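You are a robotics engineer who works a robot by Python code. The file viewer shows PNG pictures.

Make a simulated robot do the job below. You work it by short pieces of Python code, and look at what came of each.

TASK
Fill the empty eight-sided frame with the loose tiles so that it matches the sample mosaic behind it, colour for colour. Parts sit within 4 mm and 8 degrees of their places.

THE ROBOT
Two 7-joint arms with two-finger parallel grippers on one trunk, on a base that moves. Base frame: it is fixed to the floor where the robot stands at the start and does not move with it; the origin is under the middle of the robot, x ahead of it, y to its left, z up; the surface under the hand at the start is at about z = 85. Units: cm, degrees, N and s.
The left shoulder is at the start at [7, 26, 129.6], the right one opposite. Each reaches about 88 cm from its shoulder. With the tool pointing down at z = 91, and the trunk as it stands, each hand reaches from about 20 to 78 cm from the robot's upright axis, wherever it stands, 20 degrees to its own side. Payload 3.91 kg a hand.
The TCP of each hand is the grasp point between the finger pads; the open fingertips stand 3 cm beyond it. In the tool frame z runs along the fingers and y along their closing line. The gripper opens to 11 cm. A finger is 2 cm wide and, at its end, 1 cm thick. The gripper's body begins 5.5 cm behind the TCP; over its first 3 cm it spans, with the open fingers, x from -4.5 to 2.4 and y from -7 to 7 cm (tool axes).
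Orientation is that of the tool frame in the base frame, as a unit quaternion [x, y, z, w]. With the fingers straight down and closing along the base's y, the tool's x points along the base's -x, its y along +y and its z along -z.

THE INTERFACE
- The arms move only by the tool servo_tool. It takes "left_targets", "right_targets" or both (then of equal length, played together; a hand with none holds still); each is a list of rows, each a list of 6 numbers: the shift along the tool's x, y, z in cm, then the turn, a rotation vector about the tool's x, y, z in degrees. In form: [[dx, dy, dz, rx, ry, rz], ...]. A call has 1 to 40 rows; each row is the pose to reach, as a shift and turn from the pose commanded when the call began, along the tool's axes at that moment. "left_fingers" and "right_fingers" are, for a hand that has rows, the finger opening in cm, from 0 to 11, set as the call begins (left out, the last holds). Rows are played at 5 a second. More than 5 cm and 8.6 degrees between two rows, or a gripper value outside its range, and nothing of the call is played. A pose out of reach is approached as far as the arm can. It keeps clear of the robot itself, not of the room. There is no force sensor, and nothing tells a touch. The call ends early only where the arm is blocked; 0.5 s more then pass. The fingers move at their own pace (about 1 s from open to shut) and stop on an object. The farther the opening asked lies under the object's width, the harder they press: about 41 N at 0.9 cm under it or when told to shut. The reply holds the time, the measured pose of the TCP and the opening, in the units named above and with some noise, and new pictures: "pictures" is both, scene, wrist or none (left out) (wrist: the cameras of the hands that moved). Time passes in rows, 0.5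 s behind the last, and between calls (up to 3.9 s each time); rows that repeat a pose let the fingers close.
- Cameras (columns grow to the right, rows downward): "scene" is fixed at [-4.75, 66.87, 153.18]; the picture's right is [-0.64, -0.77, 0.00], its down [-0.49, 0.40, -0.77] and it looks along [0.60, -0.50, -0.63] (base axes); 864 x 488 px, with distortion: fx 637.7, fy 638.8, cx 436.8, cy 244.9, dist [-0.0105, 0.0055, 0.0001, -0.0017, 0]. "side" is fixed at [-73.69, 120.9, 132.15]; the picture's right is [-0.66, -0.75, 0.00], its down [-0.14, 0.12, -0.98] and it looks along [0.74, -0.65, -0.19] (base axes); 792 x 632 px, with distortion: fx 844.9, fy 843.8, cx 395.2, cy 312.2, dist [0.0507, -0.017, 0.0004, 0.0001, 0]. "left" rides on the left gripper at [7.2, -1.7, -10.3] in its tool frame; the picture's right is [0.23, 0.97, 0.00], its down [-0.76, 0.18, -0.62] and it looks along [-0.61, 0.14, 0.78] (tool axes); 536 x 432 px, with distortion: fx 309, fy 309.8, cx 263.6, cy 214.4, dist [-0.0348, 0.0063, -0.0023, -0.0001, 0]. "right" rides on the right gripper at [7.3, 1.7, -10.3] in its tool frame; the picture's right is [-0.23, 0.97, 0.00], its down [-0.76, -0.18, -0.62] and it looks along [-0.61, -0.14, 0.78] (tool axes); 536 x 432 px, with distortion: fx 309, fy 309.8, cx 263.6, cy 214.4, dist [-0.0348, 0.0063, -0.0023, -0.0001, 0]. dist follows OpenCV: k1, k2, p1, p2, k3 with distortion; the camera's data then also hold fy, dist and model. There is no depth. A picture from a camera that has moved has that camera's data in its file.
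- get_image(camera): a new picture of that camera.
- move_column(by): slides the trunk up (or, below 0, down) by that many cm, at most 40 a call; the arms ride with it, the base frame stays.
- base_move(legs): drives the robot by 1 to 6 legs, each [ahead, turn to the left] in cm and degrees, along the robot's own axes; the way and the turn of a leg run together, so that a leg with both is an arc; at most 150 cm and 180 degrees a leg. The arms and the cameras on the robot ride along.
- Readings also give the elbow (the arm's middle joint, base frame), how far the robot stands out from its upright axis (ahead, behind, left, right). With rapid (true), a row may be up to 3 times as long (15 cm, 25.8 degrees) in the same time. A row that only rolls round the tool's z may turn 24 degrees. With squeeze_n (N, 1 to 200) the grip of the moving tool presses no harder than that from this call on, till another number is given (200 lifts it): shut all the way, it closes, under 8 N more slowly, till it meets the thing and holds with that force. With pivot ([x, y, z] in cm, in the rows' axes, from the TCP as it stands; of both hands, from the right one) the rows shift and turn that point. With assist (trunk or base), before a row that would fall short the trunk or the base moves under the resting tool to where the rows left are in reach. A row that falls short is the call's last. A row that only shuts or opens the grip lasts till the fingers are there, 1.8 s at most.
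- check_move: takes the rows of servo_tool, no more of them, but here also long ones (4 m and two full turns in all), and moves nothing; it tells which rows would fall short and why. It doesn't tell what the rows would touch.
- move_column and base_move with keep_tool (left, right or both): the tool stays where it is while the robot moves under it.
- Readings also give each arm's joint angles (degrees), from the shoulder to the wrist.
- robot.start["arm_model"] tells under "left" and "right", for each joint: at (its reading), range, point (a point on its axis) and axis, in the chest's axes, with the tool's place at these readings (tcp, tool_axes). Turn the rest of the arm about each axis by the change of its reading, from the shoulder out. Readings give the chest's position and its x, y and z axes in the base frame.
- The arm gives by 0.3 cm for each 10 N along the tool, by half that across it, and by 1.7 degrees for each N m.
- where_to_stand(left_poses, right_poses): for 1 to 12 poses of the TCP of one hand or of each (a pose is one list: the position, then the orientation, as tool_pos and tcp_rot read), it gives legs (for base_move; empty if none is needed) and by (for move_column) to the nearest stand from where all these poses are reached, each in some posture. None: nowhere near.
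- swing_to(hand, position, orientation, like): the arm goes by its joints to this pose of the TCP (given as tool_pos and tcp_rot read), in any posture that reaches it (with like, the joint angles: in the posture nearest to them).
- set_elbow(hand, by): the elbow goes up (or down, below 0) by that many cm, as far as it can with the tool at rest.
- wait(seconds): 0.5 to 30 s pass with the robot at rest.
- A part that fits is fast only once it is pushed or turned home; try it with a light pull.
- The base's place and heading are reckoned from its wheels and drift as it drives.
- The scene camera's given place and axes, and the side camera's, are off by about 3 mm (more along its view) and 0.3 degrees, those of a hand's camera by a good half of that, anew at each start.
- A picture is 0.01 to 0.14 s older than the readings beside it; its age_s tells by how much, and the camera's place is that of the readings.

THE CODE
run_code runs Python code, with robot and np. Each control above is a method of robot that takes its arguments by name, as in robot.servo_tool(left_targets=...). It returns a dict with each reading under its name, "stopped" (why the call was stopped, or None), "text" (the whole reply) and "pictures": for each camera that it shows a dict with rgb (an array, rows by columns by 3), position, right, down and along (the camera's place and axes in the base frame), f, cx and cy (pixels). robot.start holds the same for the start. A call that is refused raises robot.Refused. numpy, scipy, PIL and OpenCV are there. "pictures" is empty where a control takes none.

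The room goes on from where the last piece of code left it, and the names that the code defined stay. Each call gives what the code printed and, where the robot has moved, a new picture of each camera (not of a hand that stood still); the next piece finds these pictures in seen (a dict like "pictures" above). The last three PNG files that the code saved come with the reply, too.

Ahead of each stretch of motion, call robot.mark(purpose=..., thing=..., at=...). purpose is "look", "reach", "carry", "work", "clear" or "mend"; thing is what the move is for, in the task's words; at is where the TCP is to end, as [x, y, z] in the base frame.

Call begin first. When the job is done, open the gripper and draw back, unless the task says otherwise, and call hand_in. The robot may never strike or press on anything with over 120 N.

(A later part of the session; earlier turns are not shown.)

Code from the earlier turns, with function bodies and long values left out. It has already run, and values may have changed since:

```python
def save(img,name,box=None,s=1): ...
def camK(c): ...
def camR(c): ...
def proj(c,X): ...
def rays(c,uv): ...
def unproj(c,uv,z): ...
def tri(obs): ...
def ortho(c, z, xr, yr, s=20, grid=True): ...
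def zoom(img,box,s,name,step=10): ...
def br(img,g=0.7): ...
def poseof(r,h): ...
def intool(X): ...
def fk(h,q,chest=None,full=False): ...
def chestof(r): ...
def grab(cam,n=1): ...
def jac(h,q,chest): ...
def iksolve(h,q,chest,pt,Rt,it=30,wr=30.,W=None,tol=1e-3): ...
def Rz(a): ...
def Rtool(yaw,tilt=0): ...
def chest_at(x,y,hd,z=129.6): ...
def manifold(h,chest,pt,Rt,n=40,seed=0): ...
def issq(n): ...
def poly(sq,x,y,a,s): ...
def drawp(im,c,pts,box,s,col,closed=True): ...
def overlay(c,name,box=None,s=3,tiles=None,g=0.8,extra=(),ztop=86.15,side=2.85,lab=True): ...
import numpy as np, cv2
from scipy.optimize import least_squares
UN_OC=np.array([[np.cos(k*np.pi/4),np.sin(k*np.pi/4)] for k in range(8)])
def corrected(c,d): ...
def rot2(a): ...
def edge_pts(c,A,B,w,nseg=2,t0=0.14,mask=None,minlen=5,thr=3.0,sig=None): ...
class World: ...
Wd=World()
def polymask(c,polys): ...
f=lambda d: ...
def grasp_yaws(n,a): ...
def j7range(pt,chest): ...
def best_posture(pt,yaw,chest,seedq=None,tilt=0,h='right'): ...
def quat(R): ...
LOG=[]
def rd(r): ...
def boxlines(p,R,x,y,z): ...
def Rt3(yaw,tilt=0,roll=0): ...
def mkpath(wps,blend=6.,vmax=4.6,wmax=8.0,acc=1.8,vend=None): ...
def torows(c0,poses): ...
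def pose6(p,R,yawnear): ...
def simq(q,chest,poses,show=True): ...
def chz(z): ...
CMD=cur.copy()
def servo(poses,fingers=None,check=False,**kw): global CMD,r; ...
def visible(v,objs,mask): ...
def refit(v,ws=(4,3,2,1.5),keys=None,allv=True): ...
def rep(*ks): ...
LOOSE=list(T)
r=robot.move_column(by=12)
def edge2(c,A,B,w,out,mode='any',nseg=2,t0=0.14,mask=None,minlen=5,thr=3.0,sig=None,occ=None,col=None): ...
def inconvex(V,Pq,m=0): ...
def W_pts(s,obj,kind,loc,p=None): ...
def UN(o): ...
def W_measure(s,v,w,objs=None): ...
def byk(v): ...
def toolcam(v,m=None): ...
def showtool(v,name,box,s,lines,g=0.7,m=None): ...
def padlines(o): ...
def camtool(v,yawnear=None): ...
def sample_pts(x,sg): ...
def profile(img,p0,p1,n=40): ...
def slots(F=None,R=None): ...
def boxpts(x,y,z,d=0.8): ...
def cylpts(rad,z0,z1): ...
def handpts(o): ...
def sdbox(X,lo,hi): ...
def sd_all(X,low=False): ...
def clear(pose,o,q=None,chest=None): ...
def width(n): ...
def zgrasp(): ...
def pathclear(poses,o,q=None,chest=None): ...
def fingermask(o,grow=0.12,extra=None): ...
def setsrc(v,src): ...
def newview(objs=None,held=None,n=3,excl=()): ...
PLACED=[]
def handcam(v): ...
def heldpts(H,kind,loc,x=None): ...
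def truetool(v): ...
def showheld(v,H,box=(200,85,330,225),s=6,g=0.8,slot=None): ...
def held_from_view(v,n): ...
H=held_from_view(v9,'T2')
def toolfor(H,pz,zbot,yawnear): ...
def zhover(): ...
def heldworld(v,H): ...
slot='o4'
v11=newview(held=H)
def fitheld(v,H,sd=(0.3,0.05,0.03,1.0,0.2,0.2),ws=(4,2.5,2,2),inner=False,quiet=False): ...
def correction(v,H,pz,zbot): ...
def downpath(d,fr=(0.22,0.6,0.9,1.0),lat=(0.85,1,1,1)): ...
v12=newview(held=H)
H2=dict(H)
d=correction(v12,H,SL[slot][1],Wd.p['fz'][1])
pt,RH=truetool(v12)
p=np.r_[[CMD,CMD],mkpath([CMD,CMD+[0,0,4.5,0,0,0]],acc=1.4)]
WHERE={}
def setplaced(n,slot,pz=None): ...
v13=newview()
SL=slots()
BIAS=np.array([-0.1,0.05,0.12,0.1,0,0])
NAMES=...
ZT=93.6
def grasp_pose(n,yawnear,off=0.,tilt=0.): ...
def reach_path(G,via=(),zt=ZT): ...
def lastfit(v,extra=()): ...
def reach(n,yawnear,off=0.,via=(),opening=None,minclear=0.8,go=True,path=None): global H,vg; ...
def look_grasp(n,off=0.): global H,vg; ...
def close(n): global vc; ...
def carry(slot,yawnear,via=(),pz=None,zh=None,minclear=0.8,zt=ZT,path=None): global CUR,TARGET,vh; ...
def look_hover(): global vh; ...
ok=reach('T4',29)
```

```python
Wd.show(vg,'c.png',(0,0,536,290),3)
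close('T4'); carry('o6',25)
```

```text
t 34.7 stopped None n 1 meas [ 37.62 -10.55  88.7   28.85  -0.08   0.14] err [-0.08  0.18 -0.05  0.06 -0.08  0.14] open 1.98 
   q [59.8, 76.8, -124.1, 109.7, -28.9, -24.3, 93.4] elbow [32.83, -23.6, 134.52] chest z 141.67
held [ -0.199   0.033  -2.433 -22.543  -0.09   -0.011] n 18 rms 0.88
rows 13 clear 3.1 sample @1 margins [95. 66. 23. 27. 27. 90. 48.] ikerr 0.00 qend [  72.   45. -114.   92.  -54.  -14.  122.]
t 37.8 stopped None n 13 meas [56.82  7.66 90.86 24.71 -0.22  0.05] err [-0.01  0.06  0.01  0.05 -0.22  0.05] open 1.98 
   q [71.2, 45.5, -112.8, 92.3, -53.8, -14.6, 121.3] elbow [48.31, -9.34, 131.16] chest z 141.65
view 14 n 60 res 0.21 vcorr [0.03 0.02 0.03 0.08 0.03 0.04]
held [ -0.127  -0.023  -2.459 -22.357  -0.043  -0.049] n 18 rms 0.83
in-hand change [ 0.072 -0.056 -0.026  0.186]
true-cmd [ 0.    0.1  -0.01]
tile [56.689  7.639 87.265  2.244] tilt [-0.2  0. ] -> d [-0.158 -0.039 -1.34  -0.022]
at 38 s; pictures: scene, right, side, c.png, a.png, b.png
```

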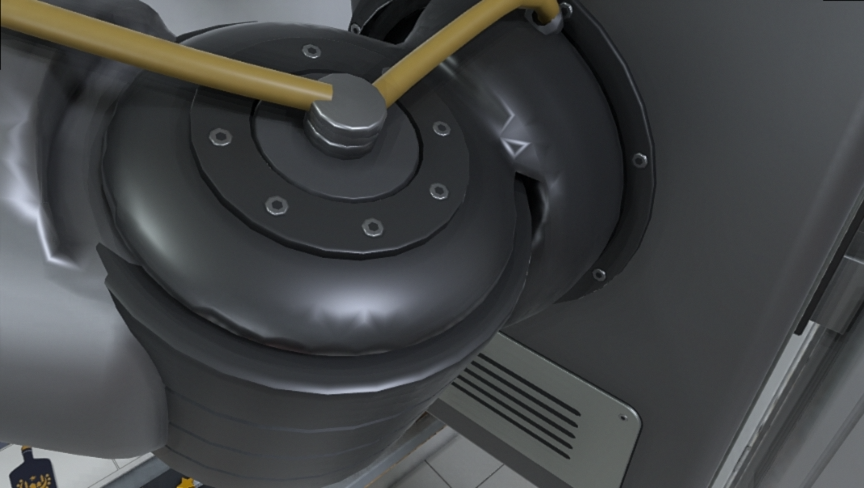

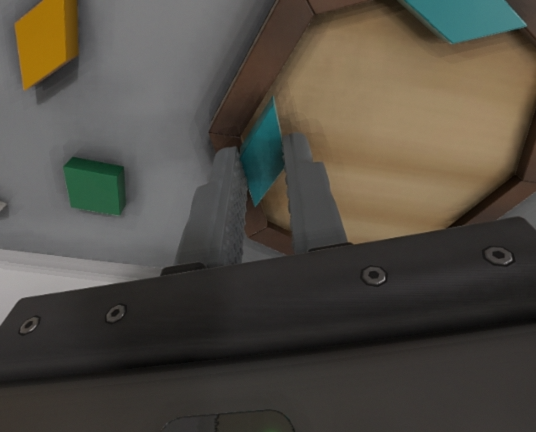

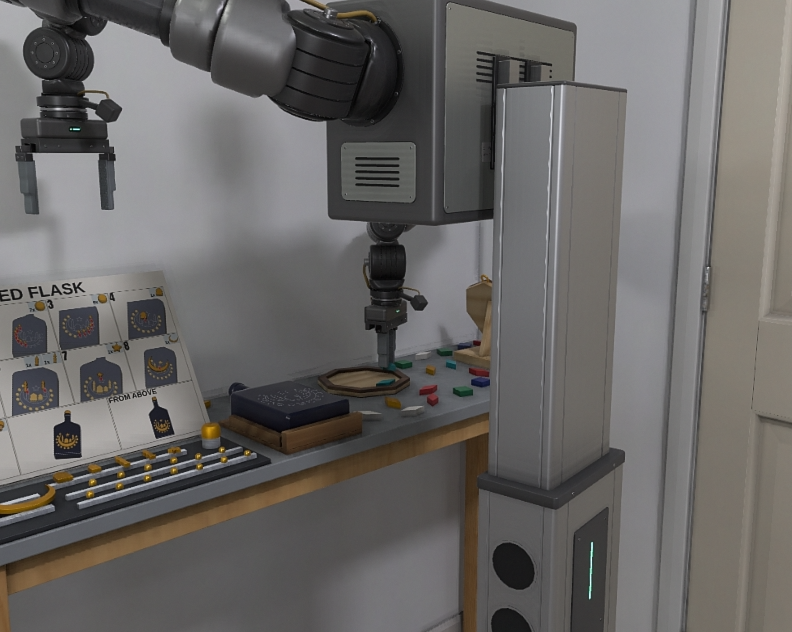

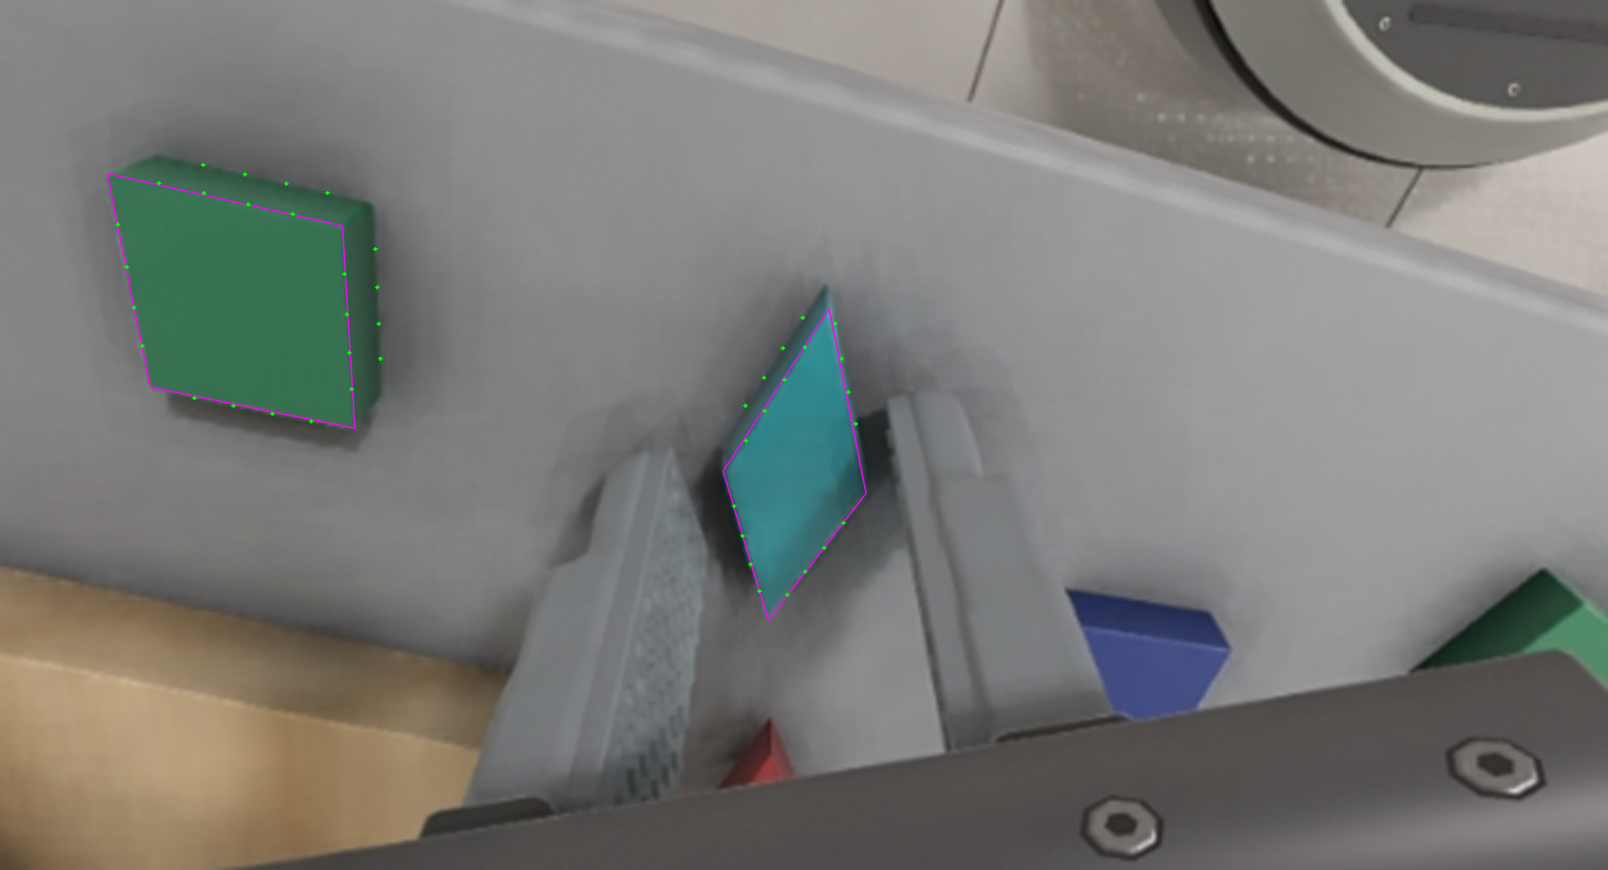

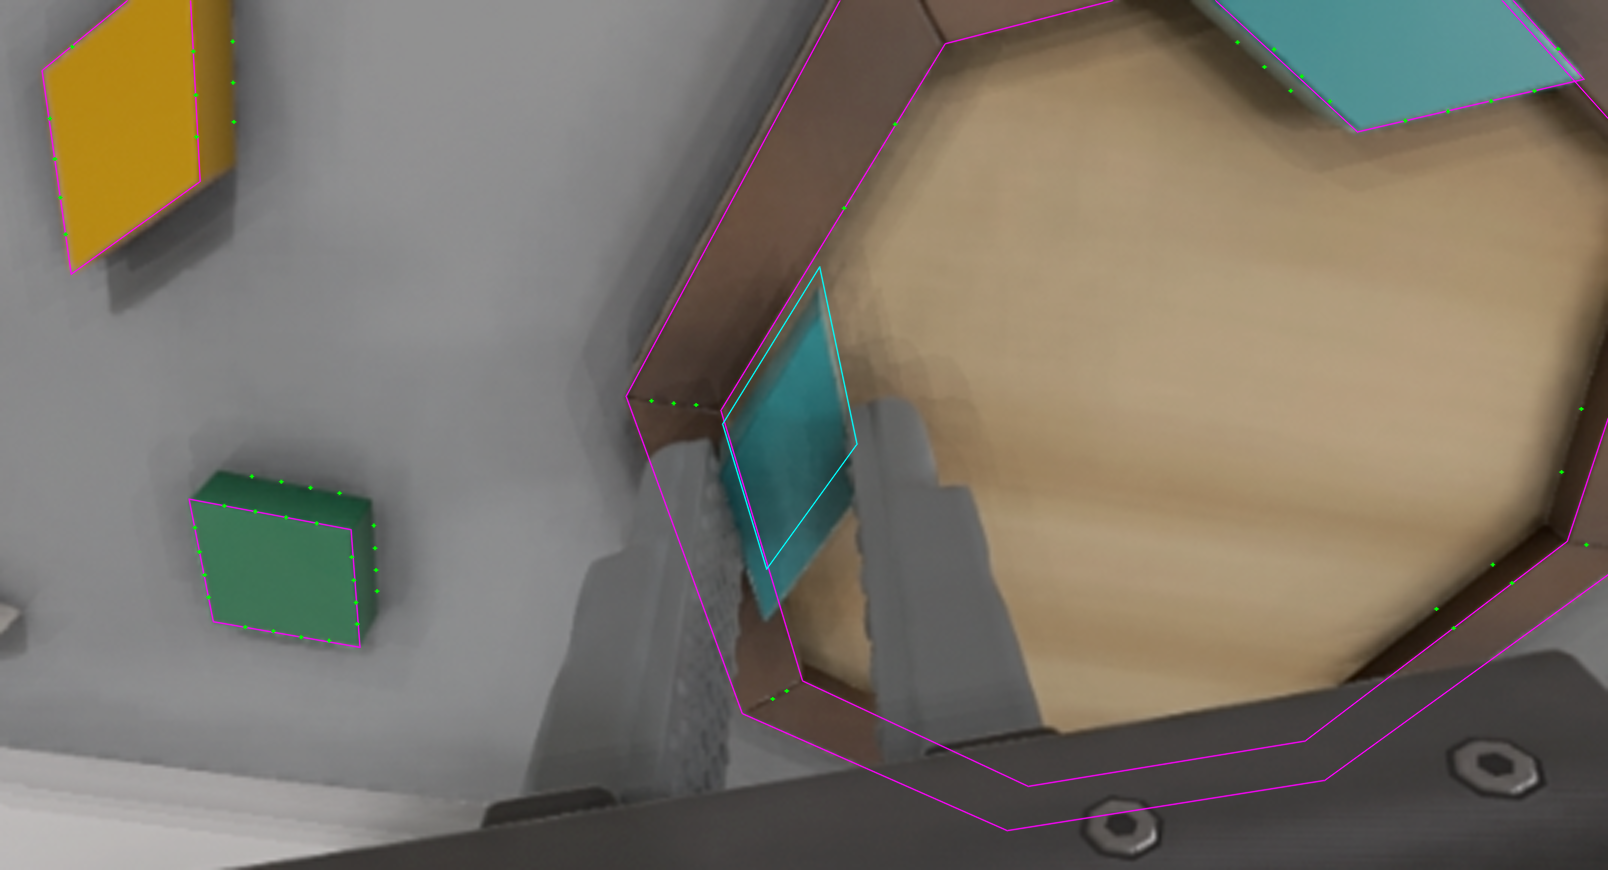

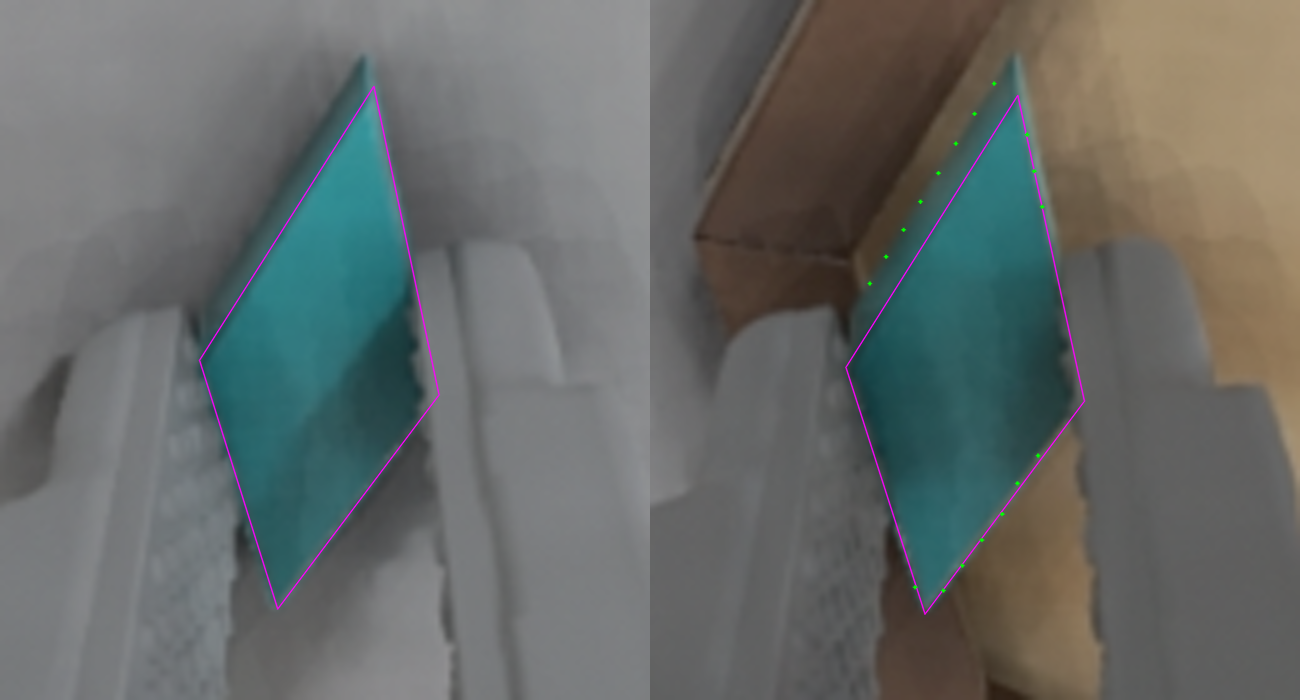

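```python
def fitheld(v,H,sd=(0.3,0.02,0.02,0.5,0.15,0.15),ws=(4,2.5,2,2),quiet=False):
    c=handcam(v); c.pop('f32',None); U=UN(H['n']); mu=np.array(H['mu']); x=mu.copy(); C=c['position']
    o=v['rd']['right_opening']; m=np.zeros((432,536),np.uint8); ct=toolcam(v)
    for sg in(1,-1):
        X=np.array([[a,sg*b,cc] for a in(-1,1) for b in(o/2,o/2+1.2) for cc in(-4,3)]); cv2.fillConvexPoly(m,cv2.convexHull(np.round(proj(ct,X)).astype(np.int32)),1)
    m=m>0
    for w in ws:
        Pt=heldpts(H,'t',U,x);Pb=heldpts(H,'b',U,x); M=[]
        for i in range(4):
            j=(i+1)%4; e=Pt[j]-Pt[i]; nrm=np.array([e[1],-e[0],0]); nrm/=np.linalg.norm(nrm)
            k='t' if nrm@(C-Pt[i])<=0 else 'b'; Pp=Pt if k=='t' else Pb
            for t,uv,nn,mm in edge2(c,Pp[i],Pp[j],w,nrm,'any',8,0.06,m): M.append((k,U[i]+t*(U[j]-U[i]),uv,nn,0.7 if abs(nrm[1])>0.95 else 0.4))
        def f(x):
            rr=np.array([(proj(c,heldpts(H,k,[loc],x))[0]-uv)@nn/sg for k,loc,uv,nn,sg in M])
            return np.r_[np.sign(rr)*np.sqrt(4*np.log1p(rr**2/4)),(x-mu)/np.array(sd)]
        x=least_squares(f,x).x
    H['x']=x; H['M']=M; H['res']=f(x)[:-6]
    if not quiet: print('held',np.array2string(x,precision=3),'n',len(M),'rms %.2f'%np.sqrt((H['res']**2).mean()))
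    return x
def sepdist(A,B):
    """largest separation of two convex polygons (below 0: overlap)"""
    best=-1e9
    for P_,Q_ in((A,B),(B,A)):
        E=np.roll(P_,-1,0)-P_; N=np.c_[E[:,1],-E[:,0]]; N/=np.linalg.norm(N,axis=1,keepdims=True)
        best=max(best,((Q_@N.T).min(0)-(P_*N).sum(1)).max())
    return best
def release_z(H,pz,yaw,opening,margin=0.09):
    tp=toolfor(H,pz,Wd.p['fz'][1],yaw); tip=tp[2]-3; w=width(H['n']); top=0
    for sg in(1,-1):
        fp=np.array([[-1.1,w/2-0.03],[1.1,w/2-0.03],[1.1,opening/2+1.1],[-1.1,opening/2+1.1]])*sg@rot2(tp[3])+tp[:2]
        if not inconvex(Wd.pts('F','it',UN_OC)[:,:2],fp,-0.1).all(): top=max(top,Wd.p['fz'][0])
        for o in PLACED:
            if sepdist(fp,Wd.pts(o,'t',UN(o))[:,:2])<0.1: top=max(top,Wd.p['fz'][1]+Wd.p['h'][0])
    return Wd.p['fz'][1]+max(-0.02,top+margin-tip)
def gaps(n,pz):
    A=poly(issq(n),*pz,Wd.p['s'][0 if issq(n) else 1]); out={}
    for sl,o in WHERE.items():
        if o==n: continue
        g=sepdist(A,Wd.pts(o,'t',UN(o))[:,:2])
        if g<0.4: out[sl]=round(g,3)
    V=Wd.pts('F','it',UN_OC)[:,:2]; E=np.roll(V,-1,0)-V; N=np.c_[E[:,1],-E[:,0]]; N/=np.linalg.norm(N,axis=1,keepdims=True)
    g=((V*N).sum(1)-(A@N.T).max(0)); out['wall']=np.sort(g)[:2].round(3).tolist()
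    return out
def lower(opening,entry=(0,0)):
    global vl,ZREL
    ZREL=release_z(H,TARGET,CMD[3],opening); print('drop %.2f'%(ZREL-Wd.p['fz'][1]))
    d=correction(vh,H,TARGET,ZREL); p=downpath(d); e=np.r_[entry,0,0,0,0]
    p[0]+=e; p[1]+=e; p[2]+=0.4*e
    servo(p); assert r['stopped'] is None
    return look_low()
def look_low():
    global vl
    vl=newview(held=H); lastfit(vl,PLACED[-1:]); pt,RH=truetool(vl); print('true-cmd',pt-CMD[:3])
    d=correction(vl,H,TARGET,ZREL); hw,_=heldworld(vl,H); print('gaps',gaps(H['n'],hw[[0,1,3]]))
    ex=[np.c_[poly(issq(H['n']),*TARGET,Wd.p['s'][1]),np.full(4,ZREL+Wd.p['h'][0])]]
    Wd.show(vl,'a.png',(0,0,536,290),3,extra=ex); save(np.concatenate([showheld(vh,dict(H,M=[]),s=5),showheld(vl,dict(H,M=[]),s=5)],1),'b.png')
    return d
def inward(sl,a): u=Wd.p['F'][:2]-SL[sl][1][:2]; return a*u/np.linalg.norm(u)
xa=fitheld(vc,H).copy(); xb=fitheld(vh,H).copy(); H['x']=(xa+xb+H['mu'])/3; print(H['x'])
d=lower(3.2,inward('o6',0.06))
```

```text
held [ -0.152  -0.006  -2.463 -22.253  -0.023   0.005] n 20 rms 0.78
held [ -0.143  -0.005  -2.468 -22.285  -0.007  -0.023] n 20 rms 0.77
[ -0.15  -0.    -2.47 -22.35  -0.01  -0.01]
drop 0.13
tile [56.704  7.637 87.244  2.348] tilt [-0.16 -0.04] -> d [-0.172 -0.037 -1.184 -0.126]
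t 38.8 stopped None n 4 meas [56.64  7.65 89.73 24.71 -0.22  0.05] err [-0.01  0.08  0.07  0.17 -0.22  0.05] open 1.97 
   q [69.7, 45.0, -112.8, 90.9, -52.4, -14.8, 120.4] elbow [47.86, -8.98, 130.55] chest z 141.65
view 15 n 52 res 0.25 vcorr [ 0.   -0.05  0.04  0.15 -0.01  0.03]
true-cmd [-0.05  0.08 -0.02]
tile [56.471  7.582 86.05   2.318] tilt [-0.09 -0.06] -> d [ 0.06   0.018  0.01  -0.096]
gaps {'wall': [0.01, 0.06]}
at 39 s; pictures: scene, right, side, a.png, b.png
```

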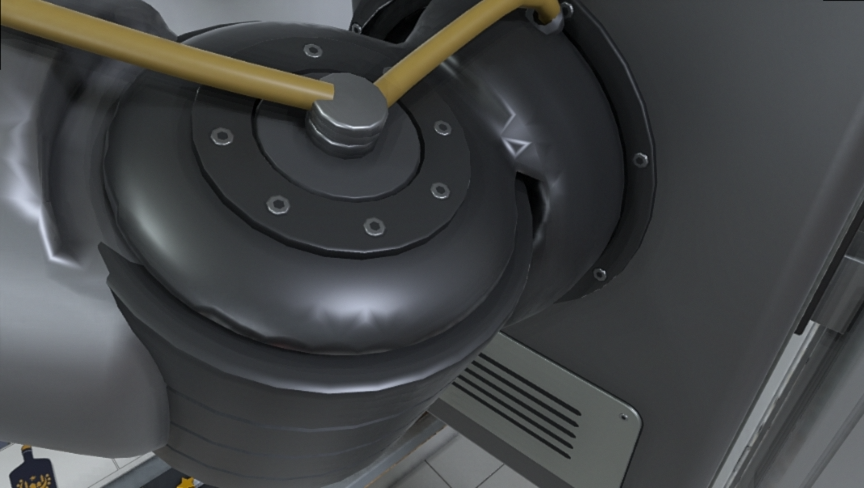

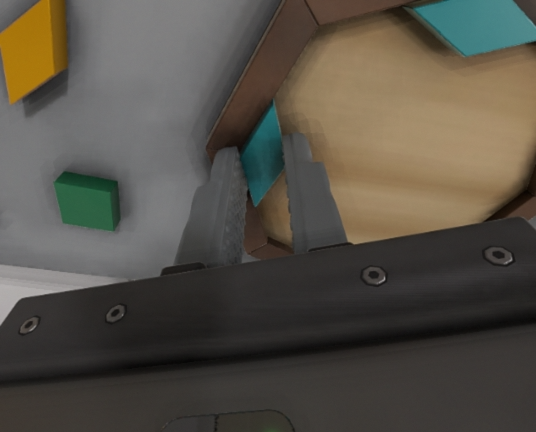

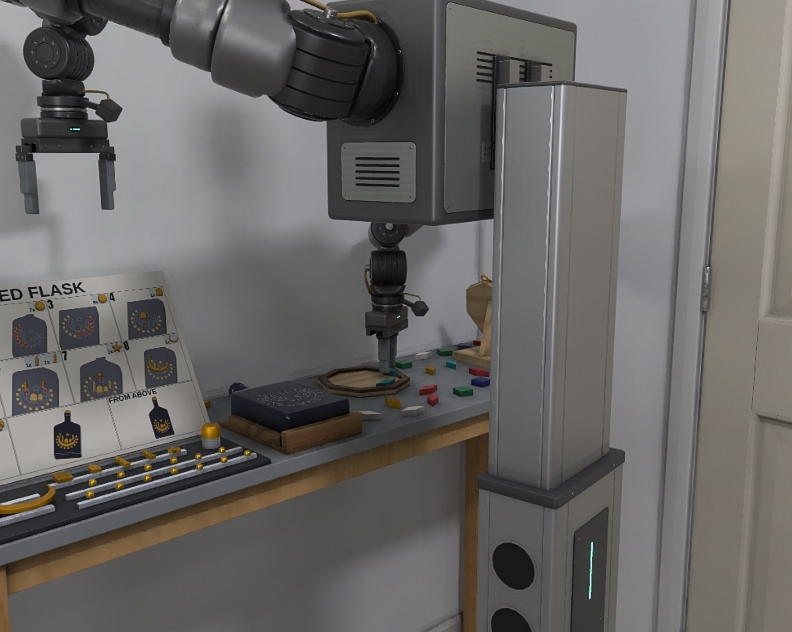

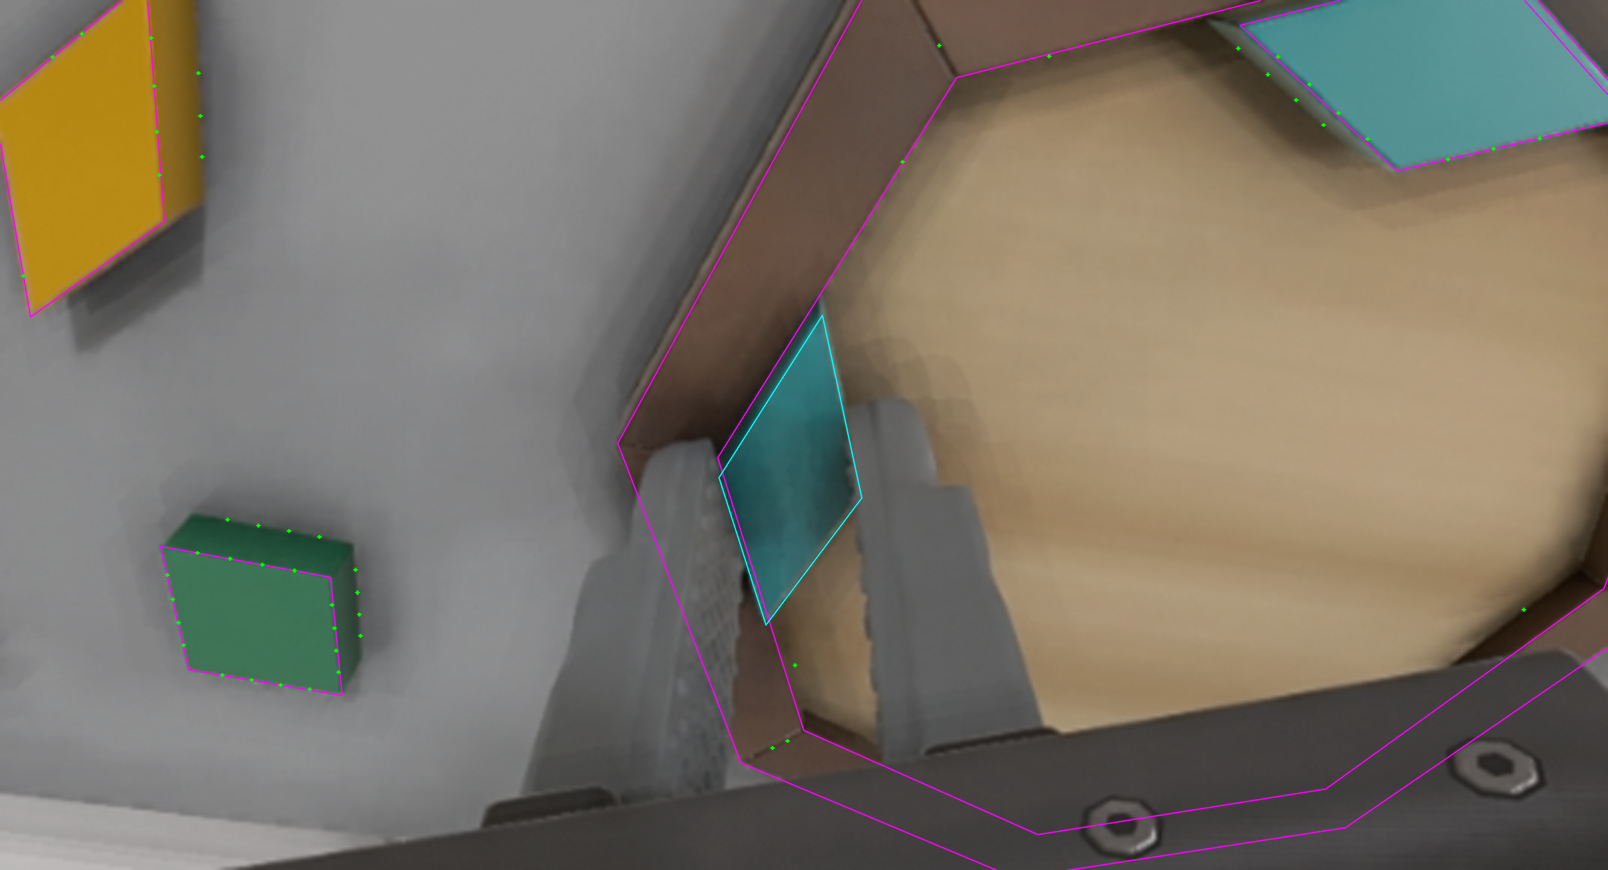

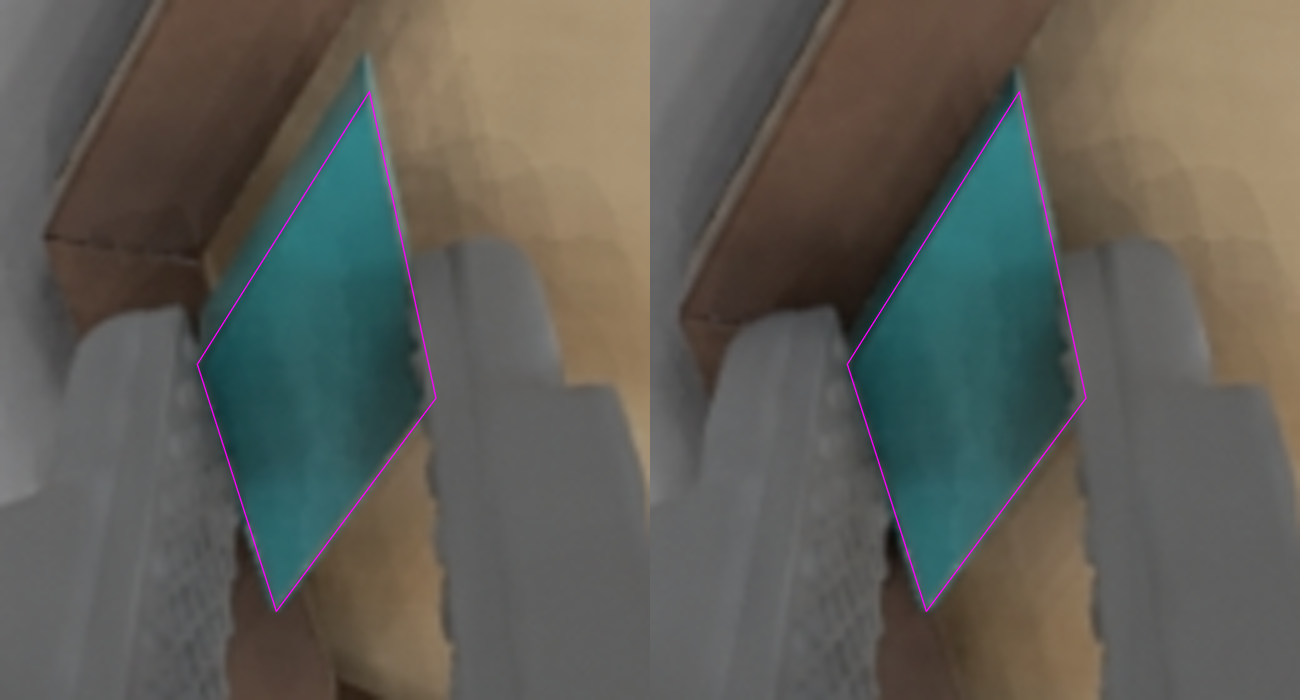

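```python
_sd_old=sd_all
def sd_all(X):
    D=_sd_old(X); Y=X.copy(); Y[:,1]+=0.16*np.clip(X[:,2]-87,0,14)
    D['easel']=np.minimum(sdbox(X,(43.3,-26.3,85),(59.4,-13.6,87.2)),sdbox(Y,(50.8,-22,85),(52.3,-15.0,101)))
    return D
def release(opening):
    global vr
    hw,_=heldworld(vl,H)
    robot.mark(purpose='clear',thing=NAMES[H['n'][0]],at=(CMD[:3]+[0,0,4]).round(1).tolist())
    servo([CMD],fingers=opening)
    pz=hw[[0,1,3]].copy(); per=90 if issq(H['n']) else 180; pz[2]+=per*np.round((TARGET[2]-pz[2])/per)
    setplaced(H['n'],CUR,pz); nf=H['n']+'f'
    vr=newview(); refit(vr,ws=(3,2,1.5),keys=['v_%d'%vr['id'],nf],allv=False)
    print('placed',nf,CUR,'moved at release',np.array2string(Wd.p[nf]-pz,precision=3),'off slot',np.array2string(Wd.p[nf]-SL[CUR][1],precision=3),gaps(nf,Wd.p[nf]))
    Wd.show(vr,'c.png',(100,20,436,260),4)
release(3.2)
def okgrasp(): return abs(H['mu'][0])<0.35 and 0.2<3+H['mu'][2]<0.6
def look_hover():
    global vh
    vh=newview(held=H); lastfit(vh,PLACED[-1:])
    fitheld(vh,H); dx=H['x']-H['x0']; H['x1']=H['x'].copy()
    print('in-hand change',np.array2string(dx[:4],precision=3))
    if np.abs(dx[:3]).max()<0.08 and abs(dx[3])<1.5:
        H['x']=(H['x']+H['x0'])/2
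        if abs(H['x'][0]-H['mu'][0])<0.06: H['x'][0]=(2*H['x'][0]+H['mu'][0])/3
    pt,RH=truetool(vh); print('true-cmd',pt-CMD[:3])
    d=correction(vh,H,TARGET,Wd.p['fz'][1])
    ex=[np.c_[poly(issq(H['n']),*TARGET,Wd.p['s'][1]),np.full(4,Wd.p['fz'][1]+Wd.p['h'][0])]]
    Wd.show(vh,'a.png',(0,0,536,290),3,extra=ex); save(np.concatenate([showheld(vc,dict(H,x=H['x0'],M=[]),s=5),showheld(vh,dict(H,x=H['x1']),s=5)],1),'b.png')
BIAS=np.array([-0.03,0.08,0.04,0.1,0,0])
reach('T3',2)
if okgrasp(): close('T3'); carry('o2',25)
```

```text
t 39.4 stopped None n 1 meas [56.68  7.65 89.7  24.6  -0.09  0.14] err [ 0.03  0.08  0.04  0.06 -0.09  0.14] open 3.15 
   q [69.7, 44.8, -112.8, 90.6, -52.7, -14.7, 120.5] elbow [48.05, -9.14, 130.72] chest z 141.65
view 16 n 70 res 0.25 vcorr [ 0.01 -0.04  0.05  0.19 -0.03 -0.05]
placed T4f o6 moved at release [ 0.061  0.018 -0.355] off slot [ 0.001  0.    -0.259] {'wall': [0.041, 0.051]}
rows 10 clear 0.7 sample @6 margins [ 96.  69.  34.  47.  28. 100.  48.] ikerr 0.00 qend [  66.   62. -113.   83.  -45.   -6.  120.]
Traceback (most recent call last):
  File "code46", line 32, in <module>
    reach('T3',2)
    ~~~~~^^^^^^^^
  File "code43", line 25, in reach
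    assert c_>minclear and mg>1.5,'path'
           ^^^^^^^^^^^^^^^^^^^^^^
AssertionError: path
at 39 s; pictures: scene, right, side, c.png
```

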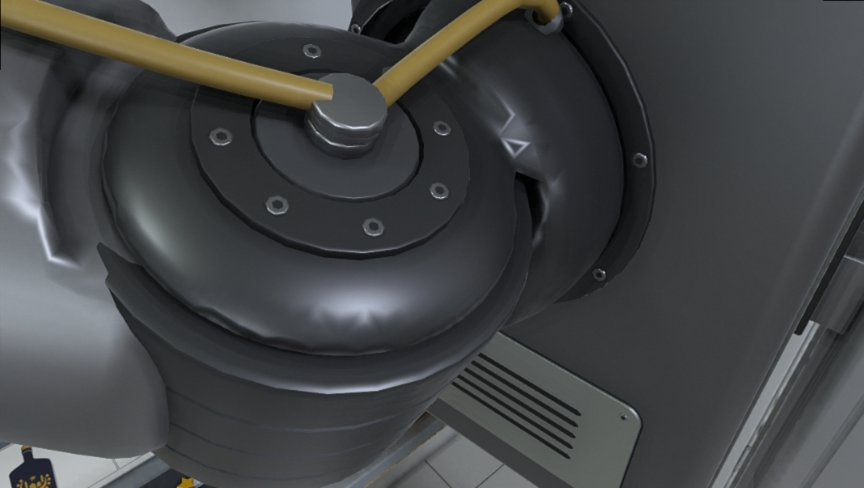

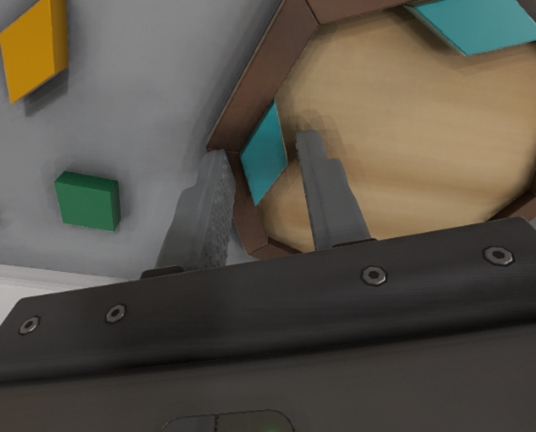

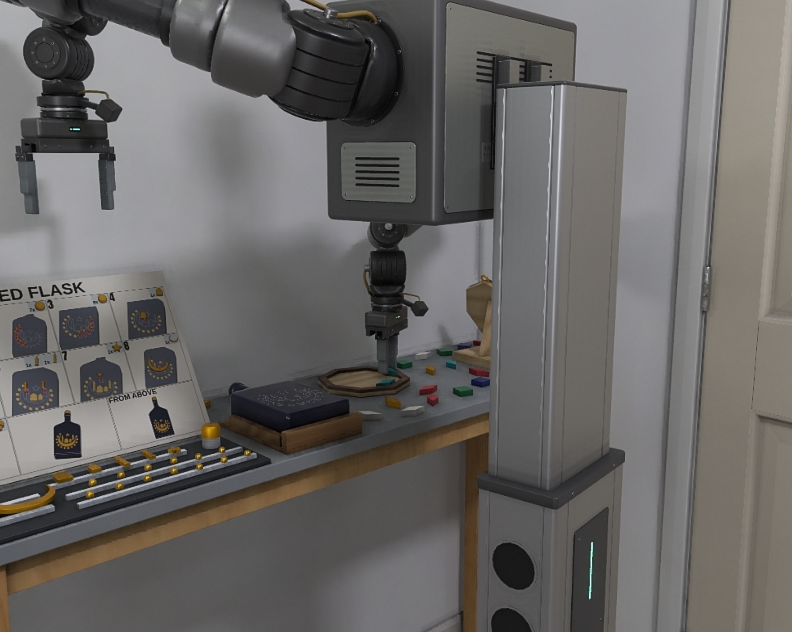

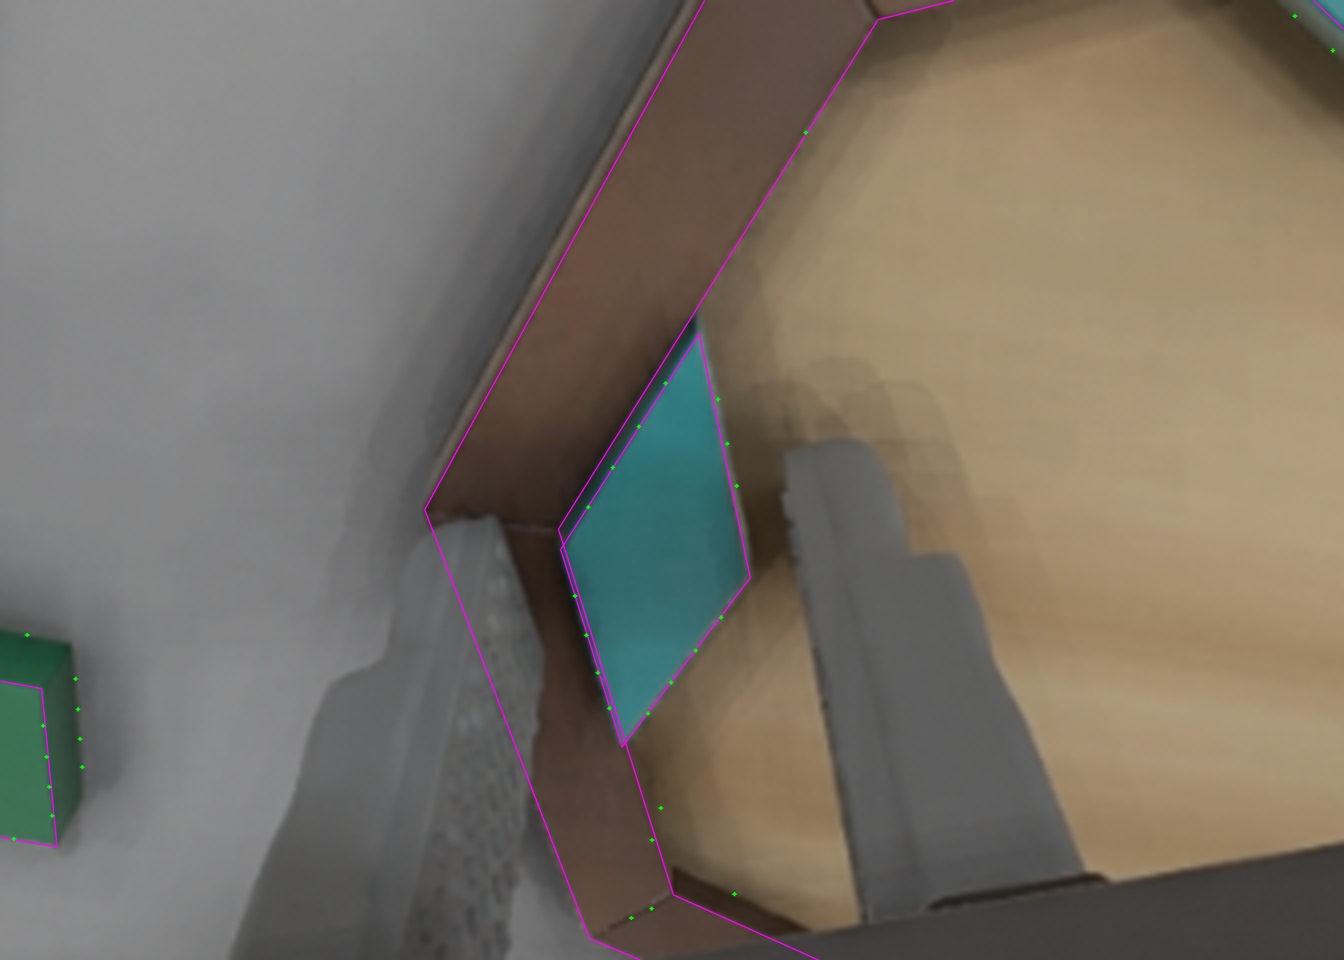

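```python
def fullfit(rem=False):
    if rem:
        for u in Wd.views: Wd.measure(u,1.5)
    Wd.solve(list(Wd.p),it=2); rep('F','fr','fz','zt','h','s','m_right')
    global SL
    SL=slots()
    for sl,o in WHERE.items(): print('  ',sl,o,np.array2string(Wd.p[o]-SL[sl][1],precision=3),gaps(o,Wd.p[o]))
fullfit()
def slant(dx,dy):
    def f(G): return mkpath([CMD,np.r_[CMD[:2],ZT,CMD[3:]],np.r_[G[0]+dx,G[1]+dy,ZT-0.3,G[3:]],G+[0,0,1.6,0,0,0],G],blend=[2.6,2,0.8],acc=1.7,vend=0.7)
    return f
reach('T3',2,path=slant(0,2.5))
if okgrasp(): close('T3')
```

```text
F [56.272 14.336  2.169] [0.033 0.033 0.085]
fr [7.906 9.463] [0.011 0.013]
fz [86.607 85.967] [0.109 0.109]
zt [85.099] [0.109]
h [1.135] [0.005]
s [2.872 2.879] [0.006 0.005]
m_right [-0.024  0.213  0.468 -0.064 -0.027  0.181] [0.03  0.071 0.085 0.045 0.056 0.067]
   o4 T2f [ 0.038  0.081 -0.032] {'wall': [0.059, 0.119]}
   o6 T4f [-0.008 -0.003 -0.288] {'wall': [0.04, 0.044]}
rows 10 clear 1.0 easel @9 margins [ 97.  69.  34.  47.  28. 100.  47.] ikerr 0.00 qend [  66.   62. -113.   83.  -45.   -6.  120.]
t 41.8 stopped None n 10 meas [54.96 -9.65 88.85  2.52 -0.11  0.  ] err [-0.03 -0.   -0.    0.31 -0.11  0.  ] open 3.15 
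   q [65.0, 62.3, -111.8, 83.3, -44.9, -6.6, 119.3] elbow [40.57, -17.94, 132.29] chest z 141.69
view 17 n 50 res 0.24 vcorr [ 0.01 -0.01  0.04  0.07  0.04 -0.09]
true-cmd [-0.01  0.01 -0.05]
tile in hand before closing [ 0.025  0.073 -2.572] angle -22.98 tilt [0.01 0.  ]
depth 0.43 OK
t 42.4 stopped None n 1 meas [54.96 -9.66 88.85  2.18 -0.11  0.  ] err [-0.03 -0.01 -0.   -0.03 -0.11  0.  ] open 1.97 
   q [64.9, 62.3, -111.7, 83.2, -44.9, -6.6, 119.5] elbow [40.57, -17.94, 132.29] chest z 141.69
held [  0.004  -0.006  -2.567 -22.537  -0.012   0.011] n 18 rms 0.87
at 42 s; pictures: scene, right, side
```

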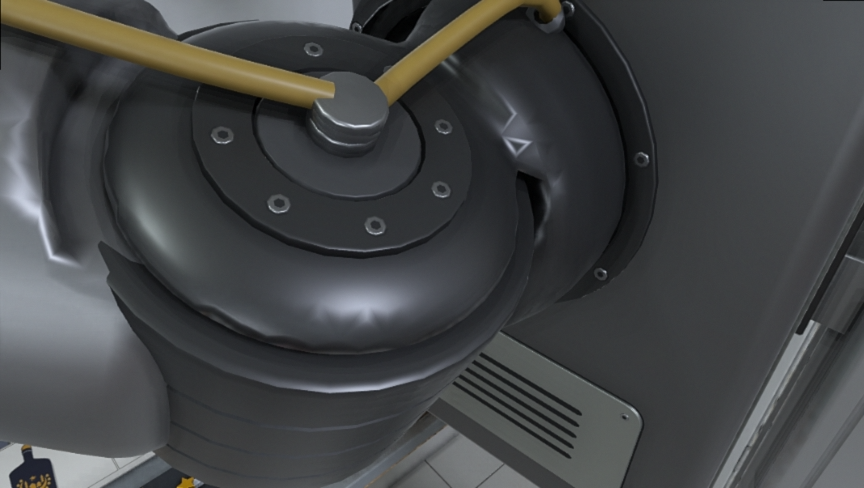

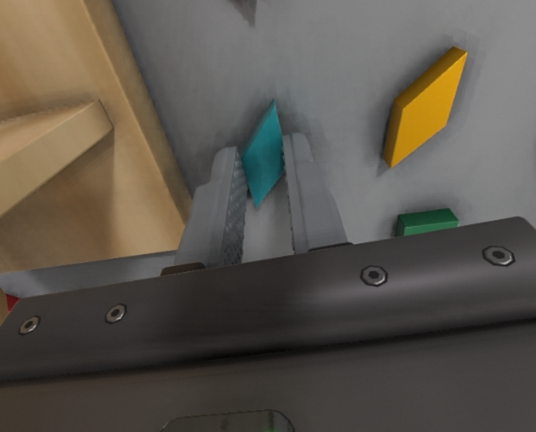

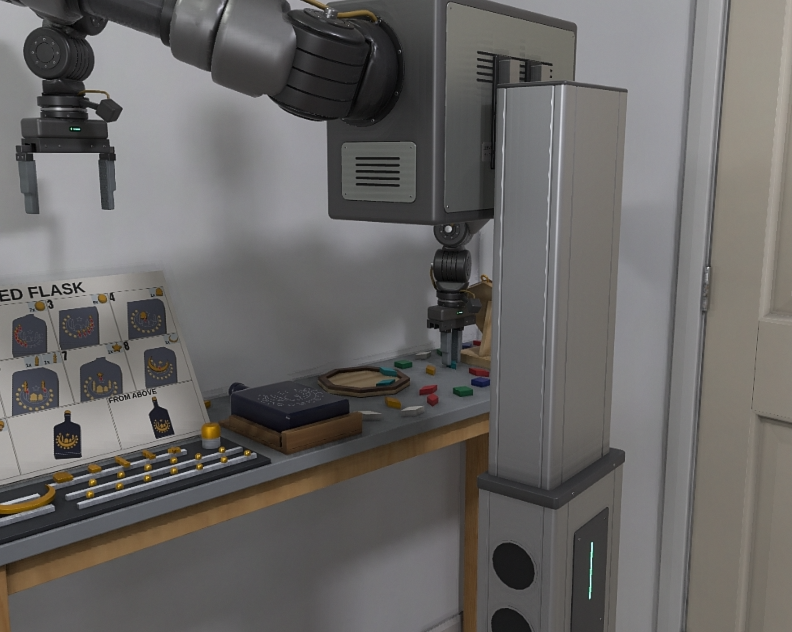

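```python
def slantout(dx,dy):
    def f(hv): return mkpath([CMD,CMD+[0,0,1.6,0,0,0],np.r_[CMD[0]+dx,CMD[1]+dy,ZT,CMD[3:]],np.r_[hv[:2],ZT+0.3,hv[3:]],hv],blend=[0.8,2,1.5],acc=1.7,vend=0.6)
    return f
carry('o2',25,path=slantout(0,3))
```

```text
rows 13 clear 1.0 easel @0 margins [97. 52. 36. 45. 20. 98. 33.] ikerr 0.00 qend [  70.   29. -109.   90.  -61.  -17.  136.]
t 45.4 stopped None n 13 meas [56.1  21.06 91.22 24.71 -0.25 -0.06] err [ 0.06  0.06  0.11  0.1  -0.25 -0.06] open 1.97 
   q [70.8, 28.7, -109.8, 90.0, -60.5, -16.9, 136.3] elbow [51.67, 1.12, 129.5] chest z 141.66
view 18 n 57 res 0.16 vcorr [ 0.06 -0.06  0.06  0.01  0.03 -0.08]
held [  0.002  -0.003  -2.561 -22.179  -0.028   0.002] n 19 rms 0.56
in-hand change [-0.003  0.003  0.006  0.358]
true-cmd [0.03 0.12 0.02]
tile [56.099 21.126 87.438  2.463] tilt [-0.23 -0.07] -> d [-0.082 -0.047 -1.472 -0.294]
at 45 s; pictures: scene, right, side, a.png, b.png
```

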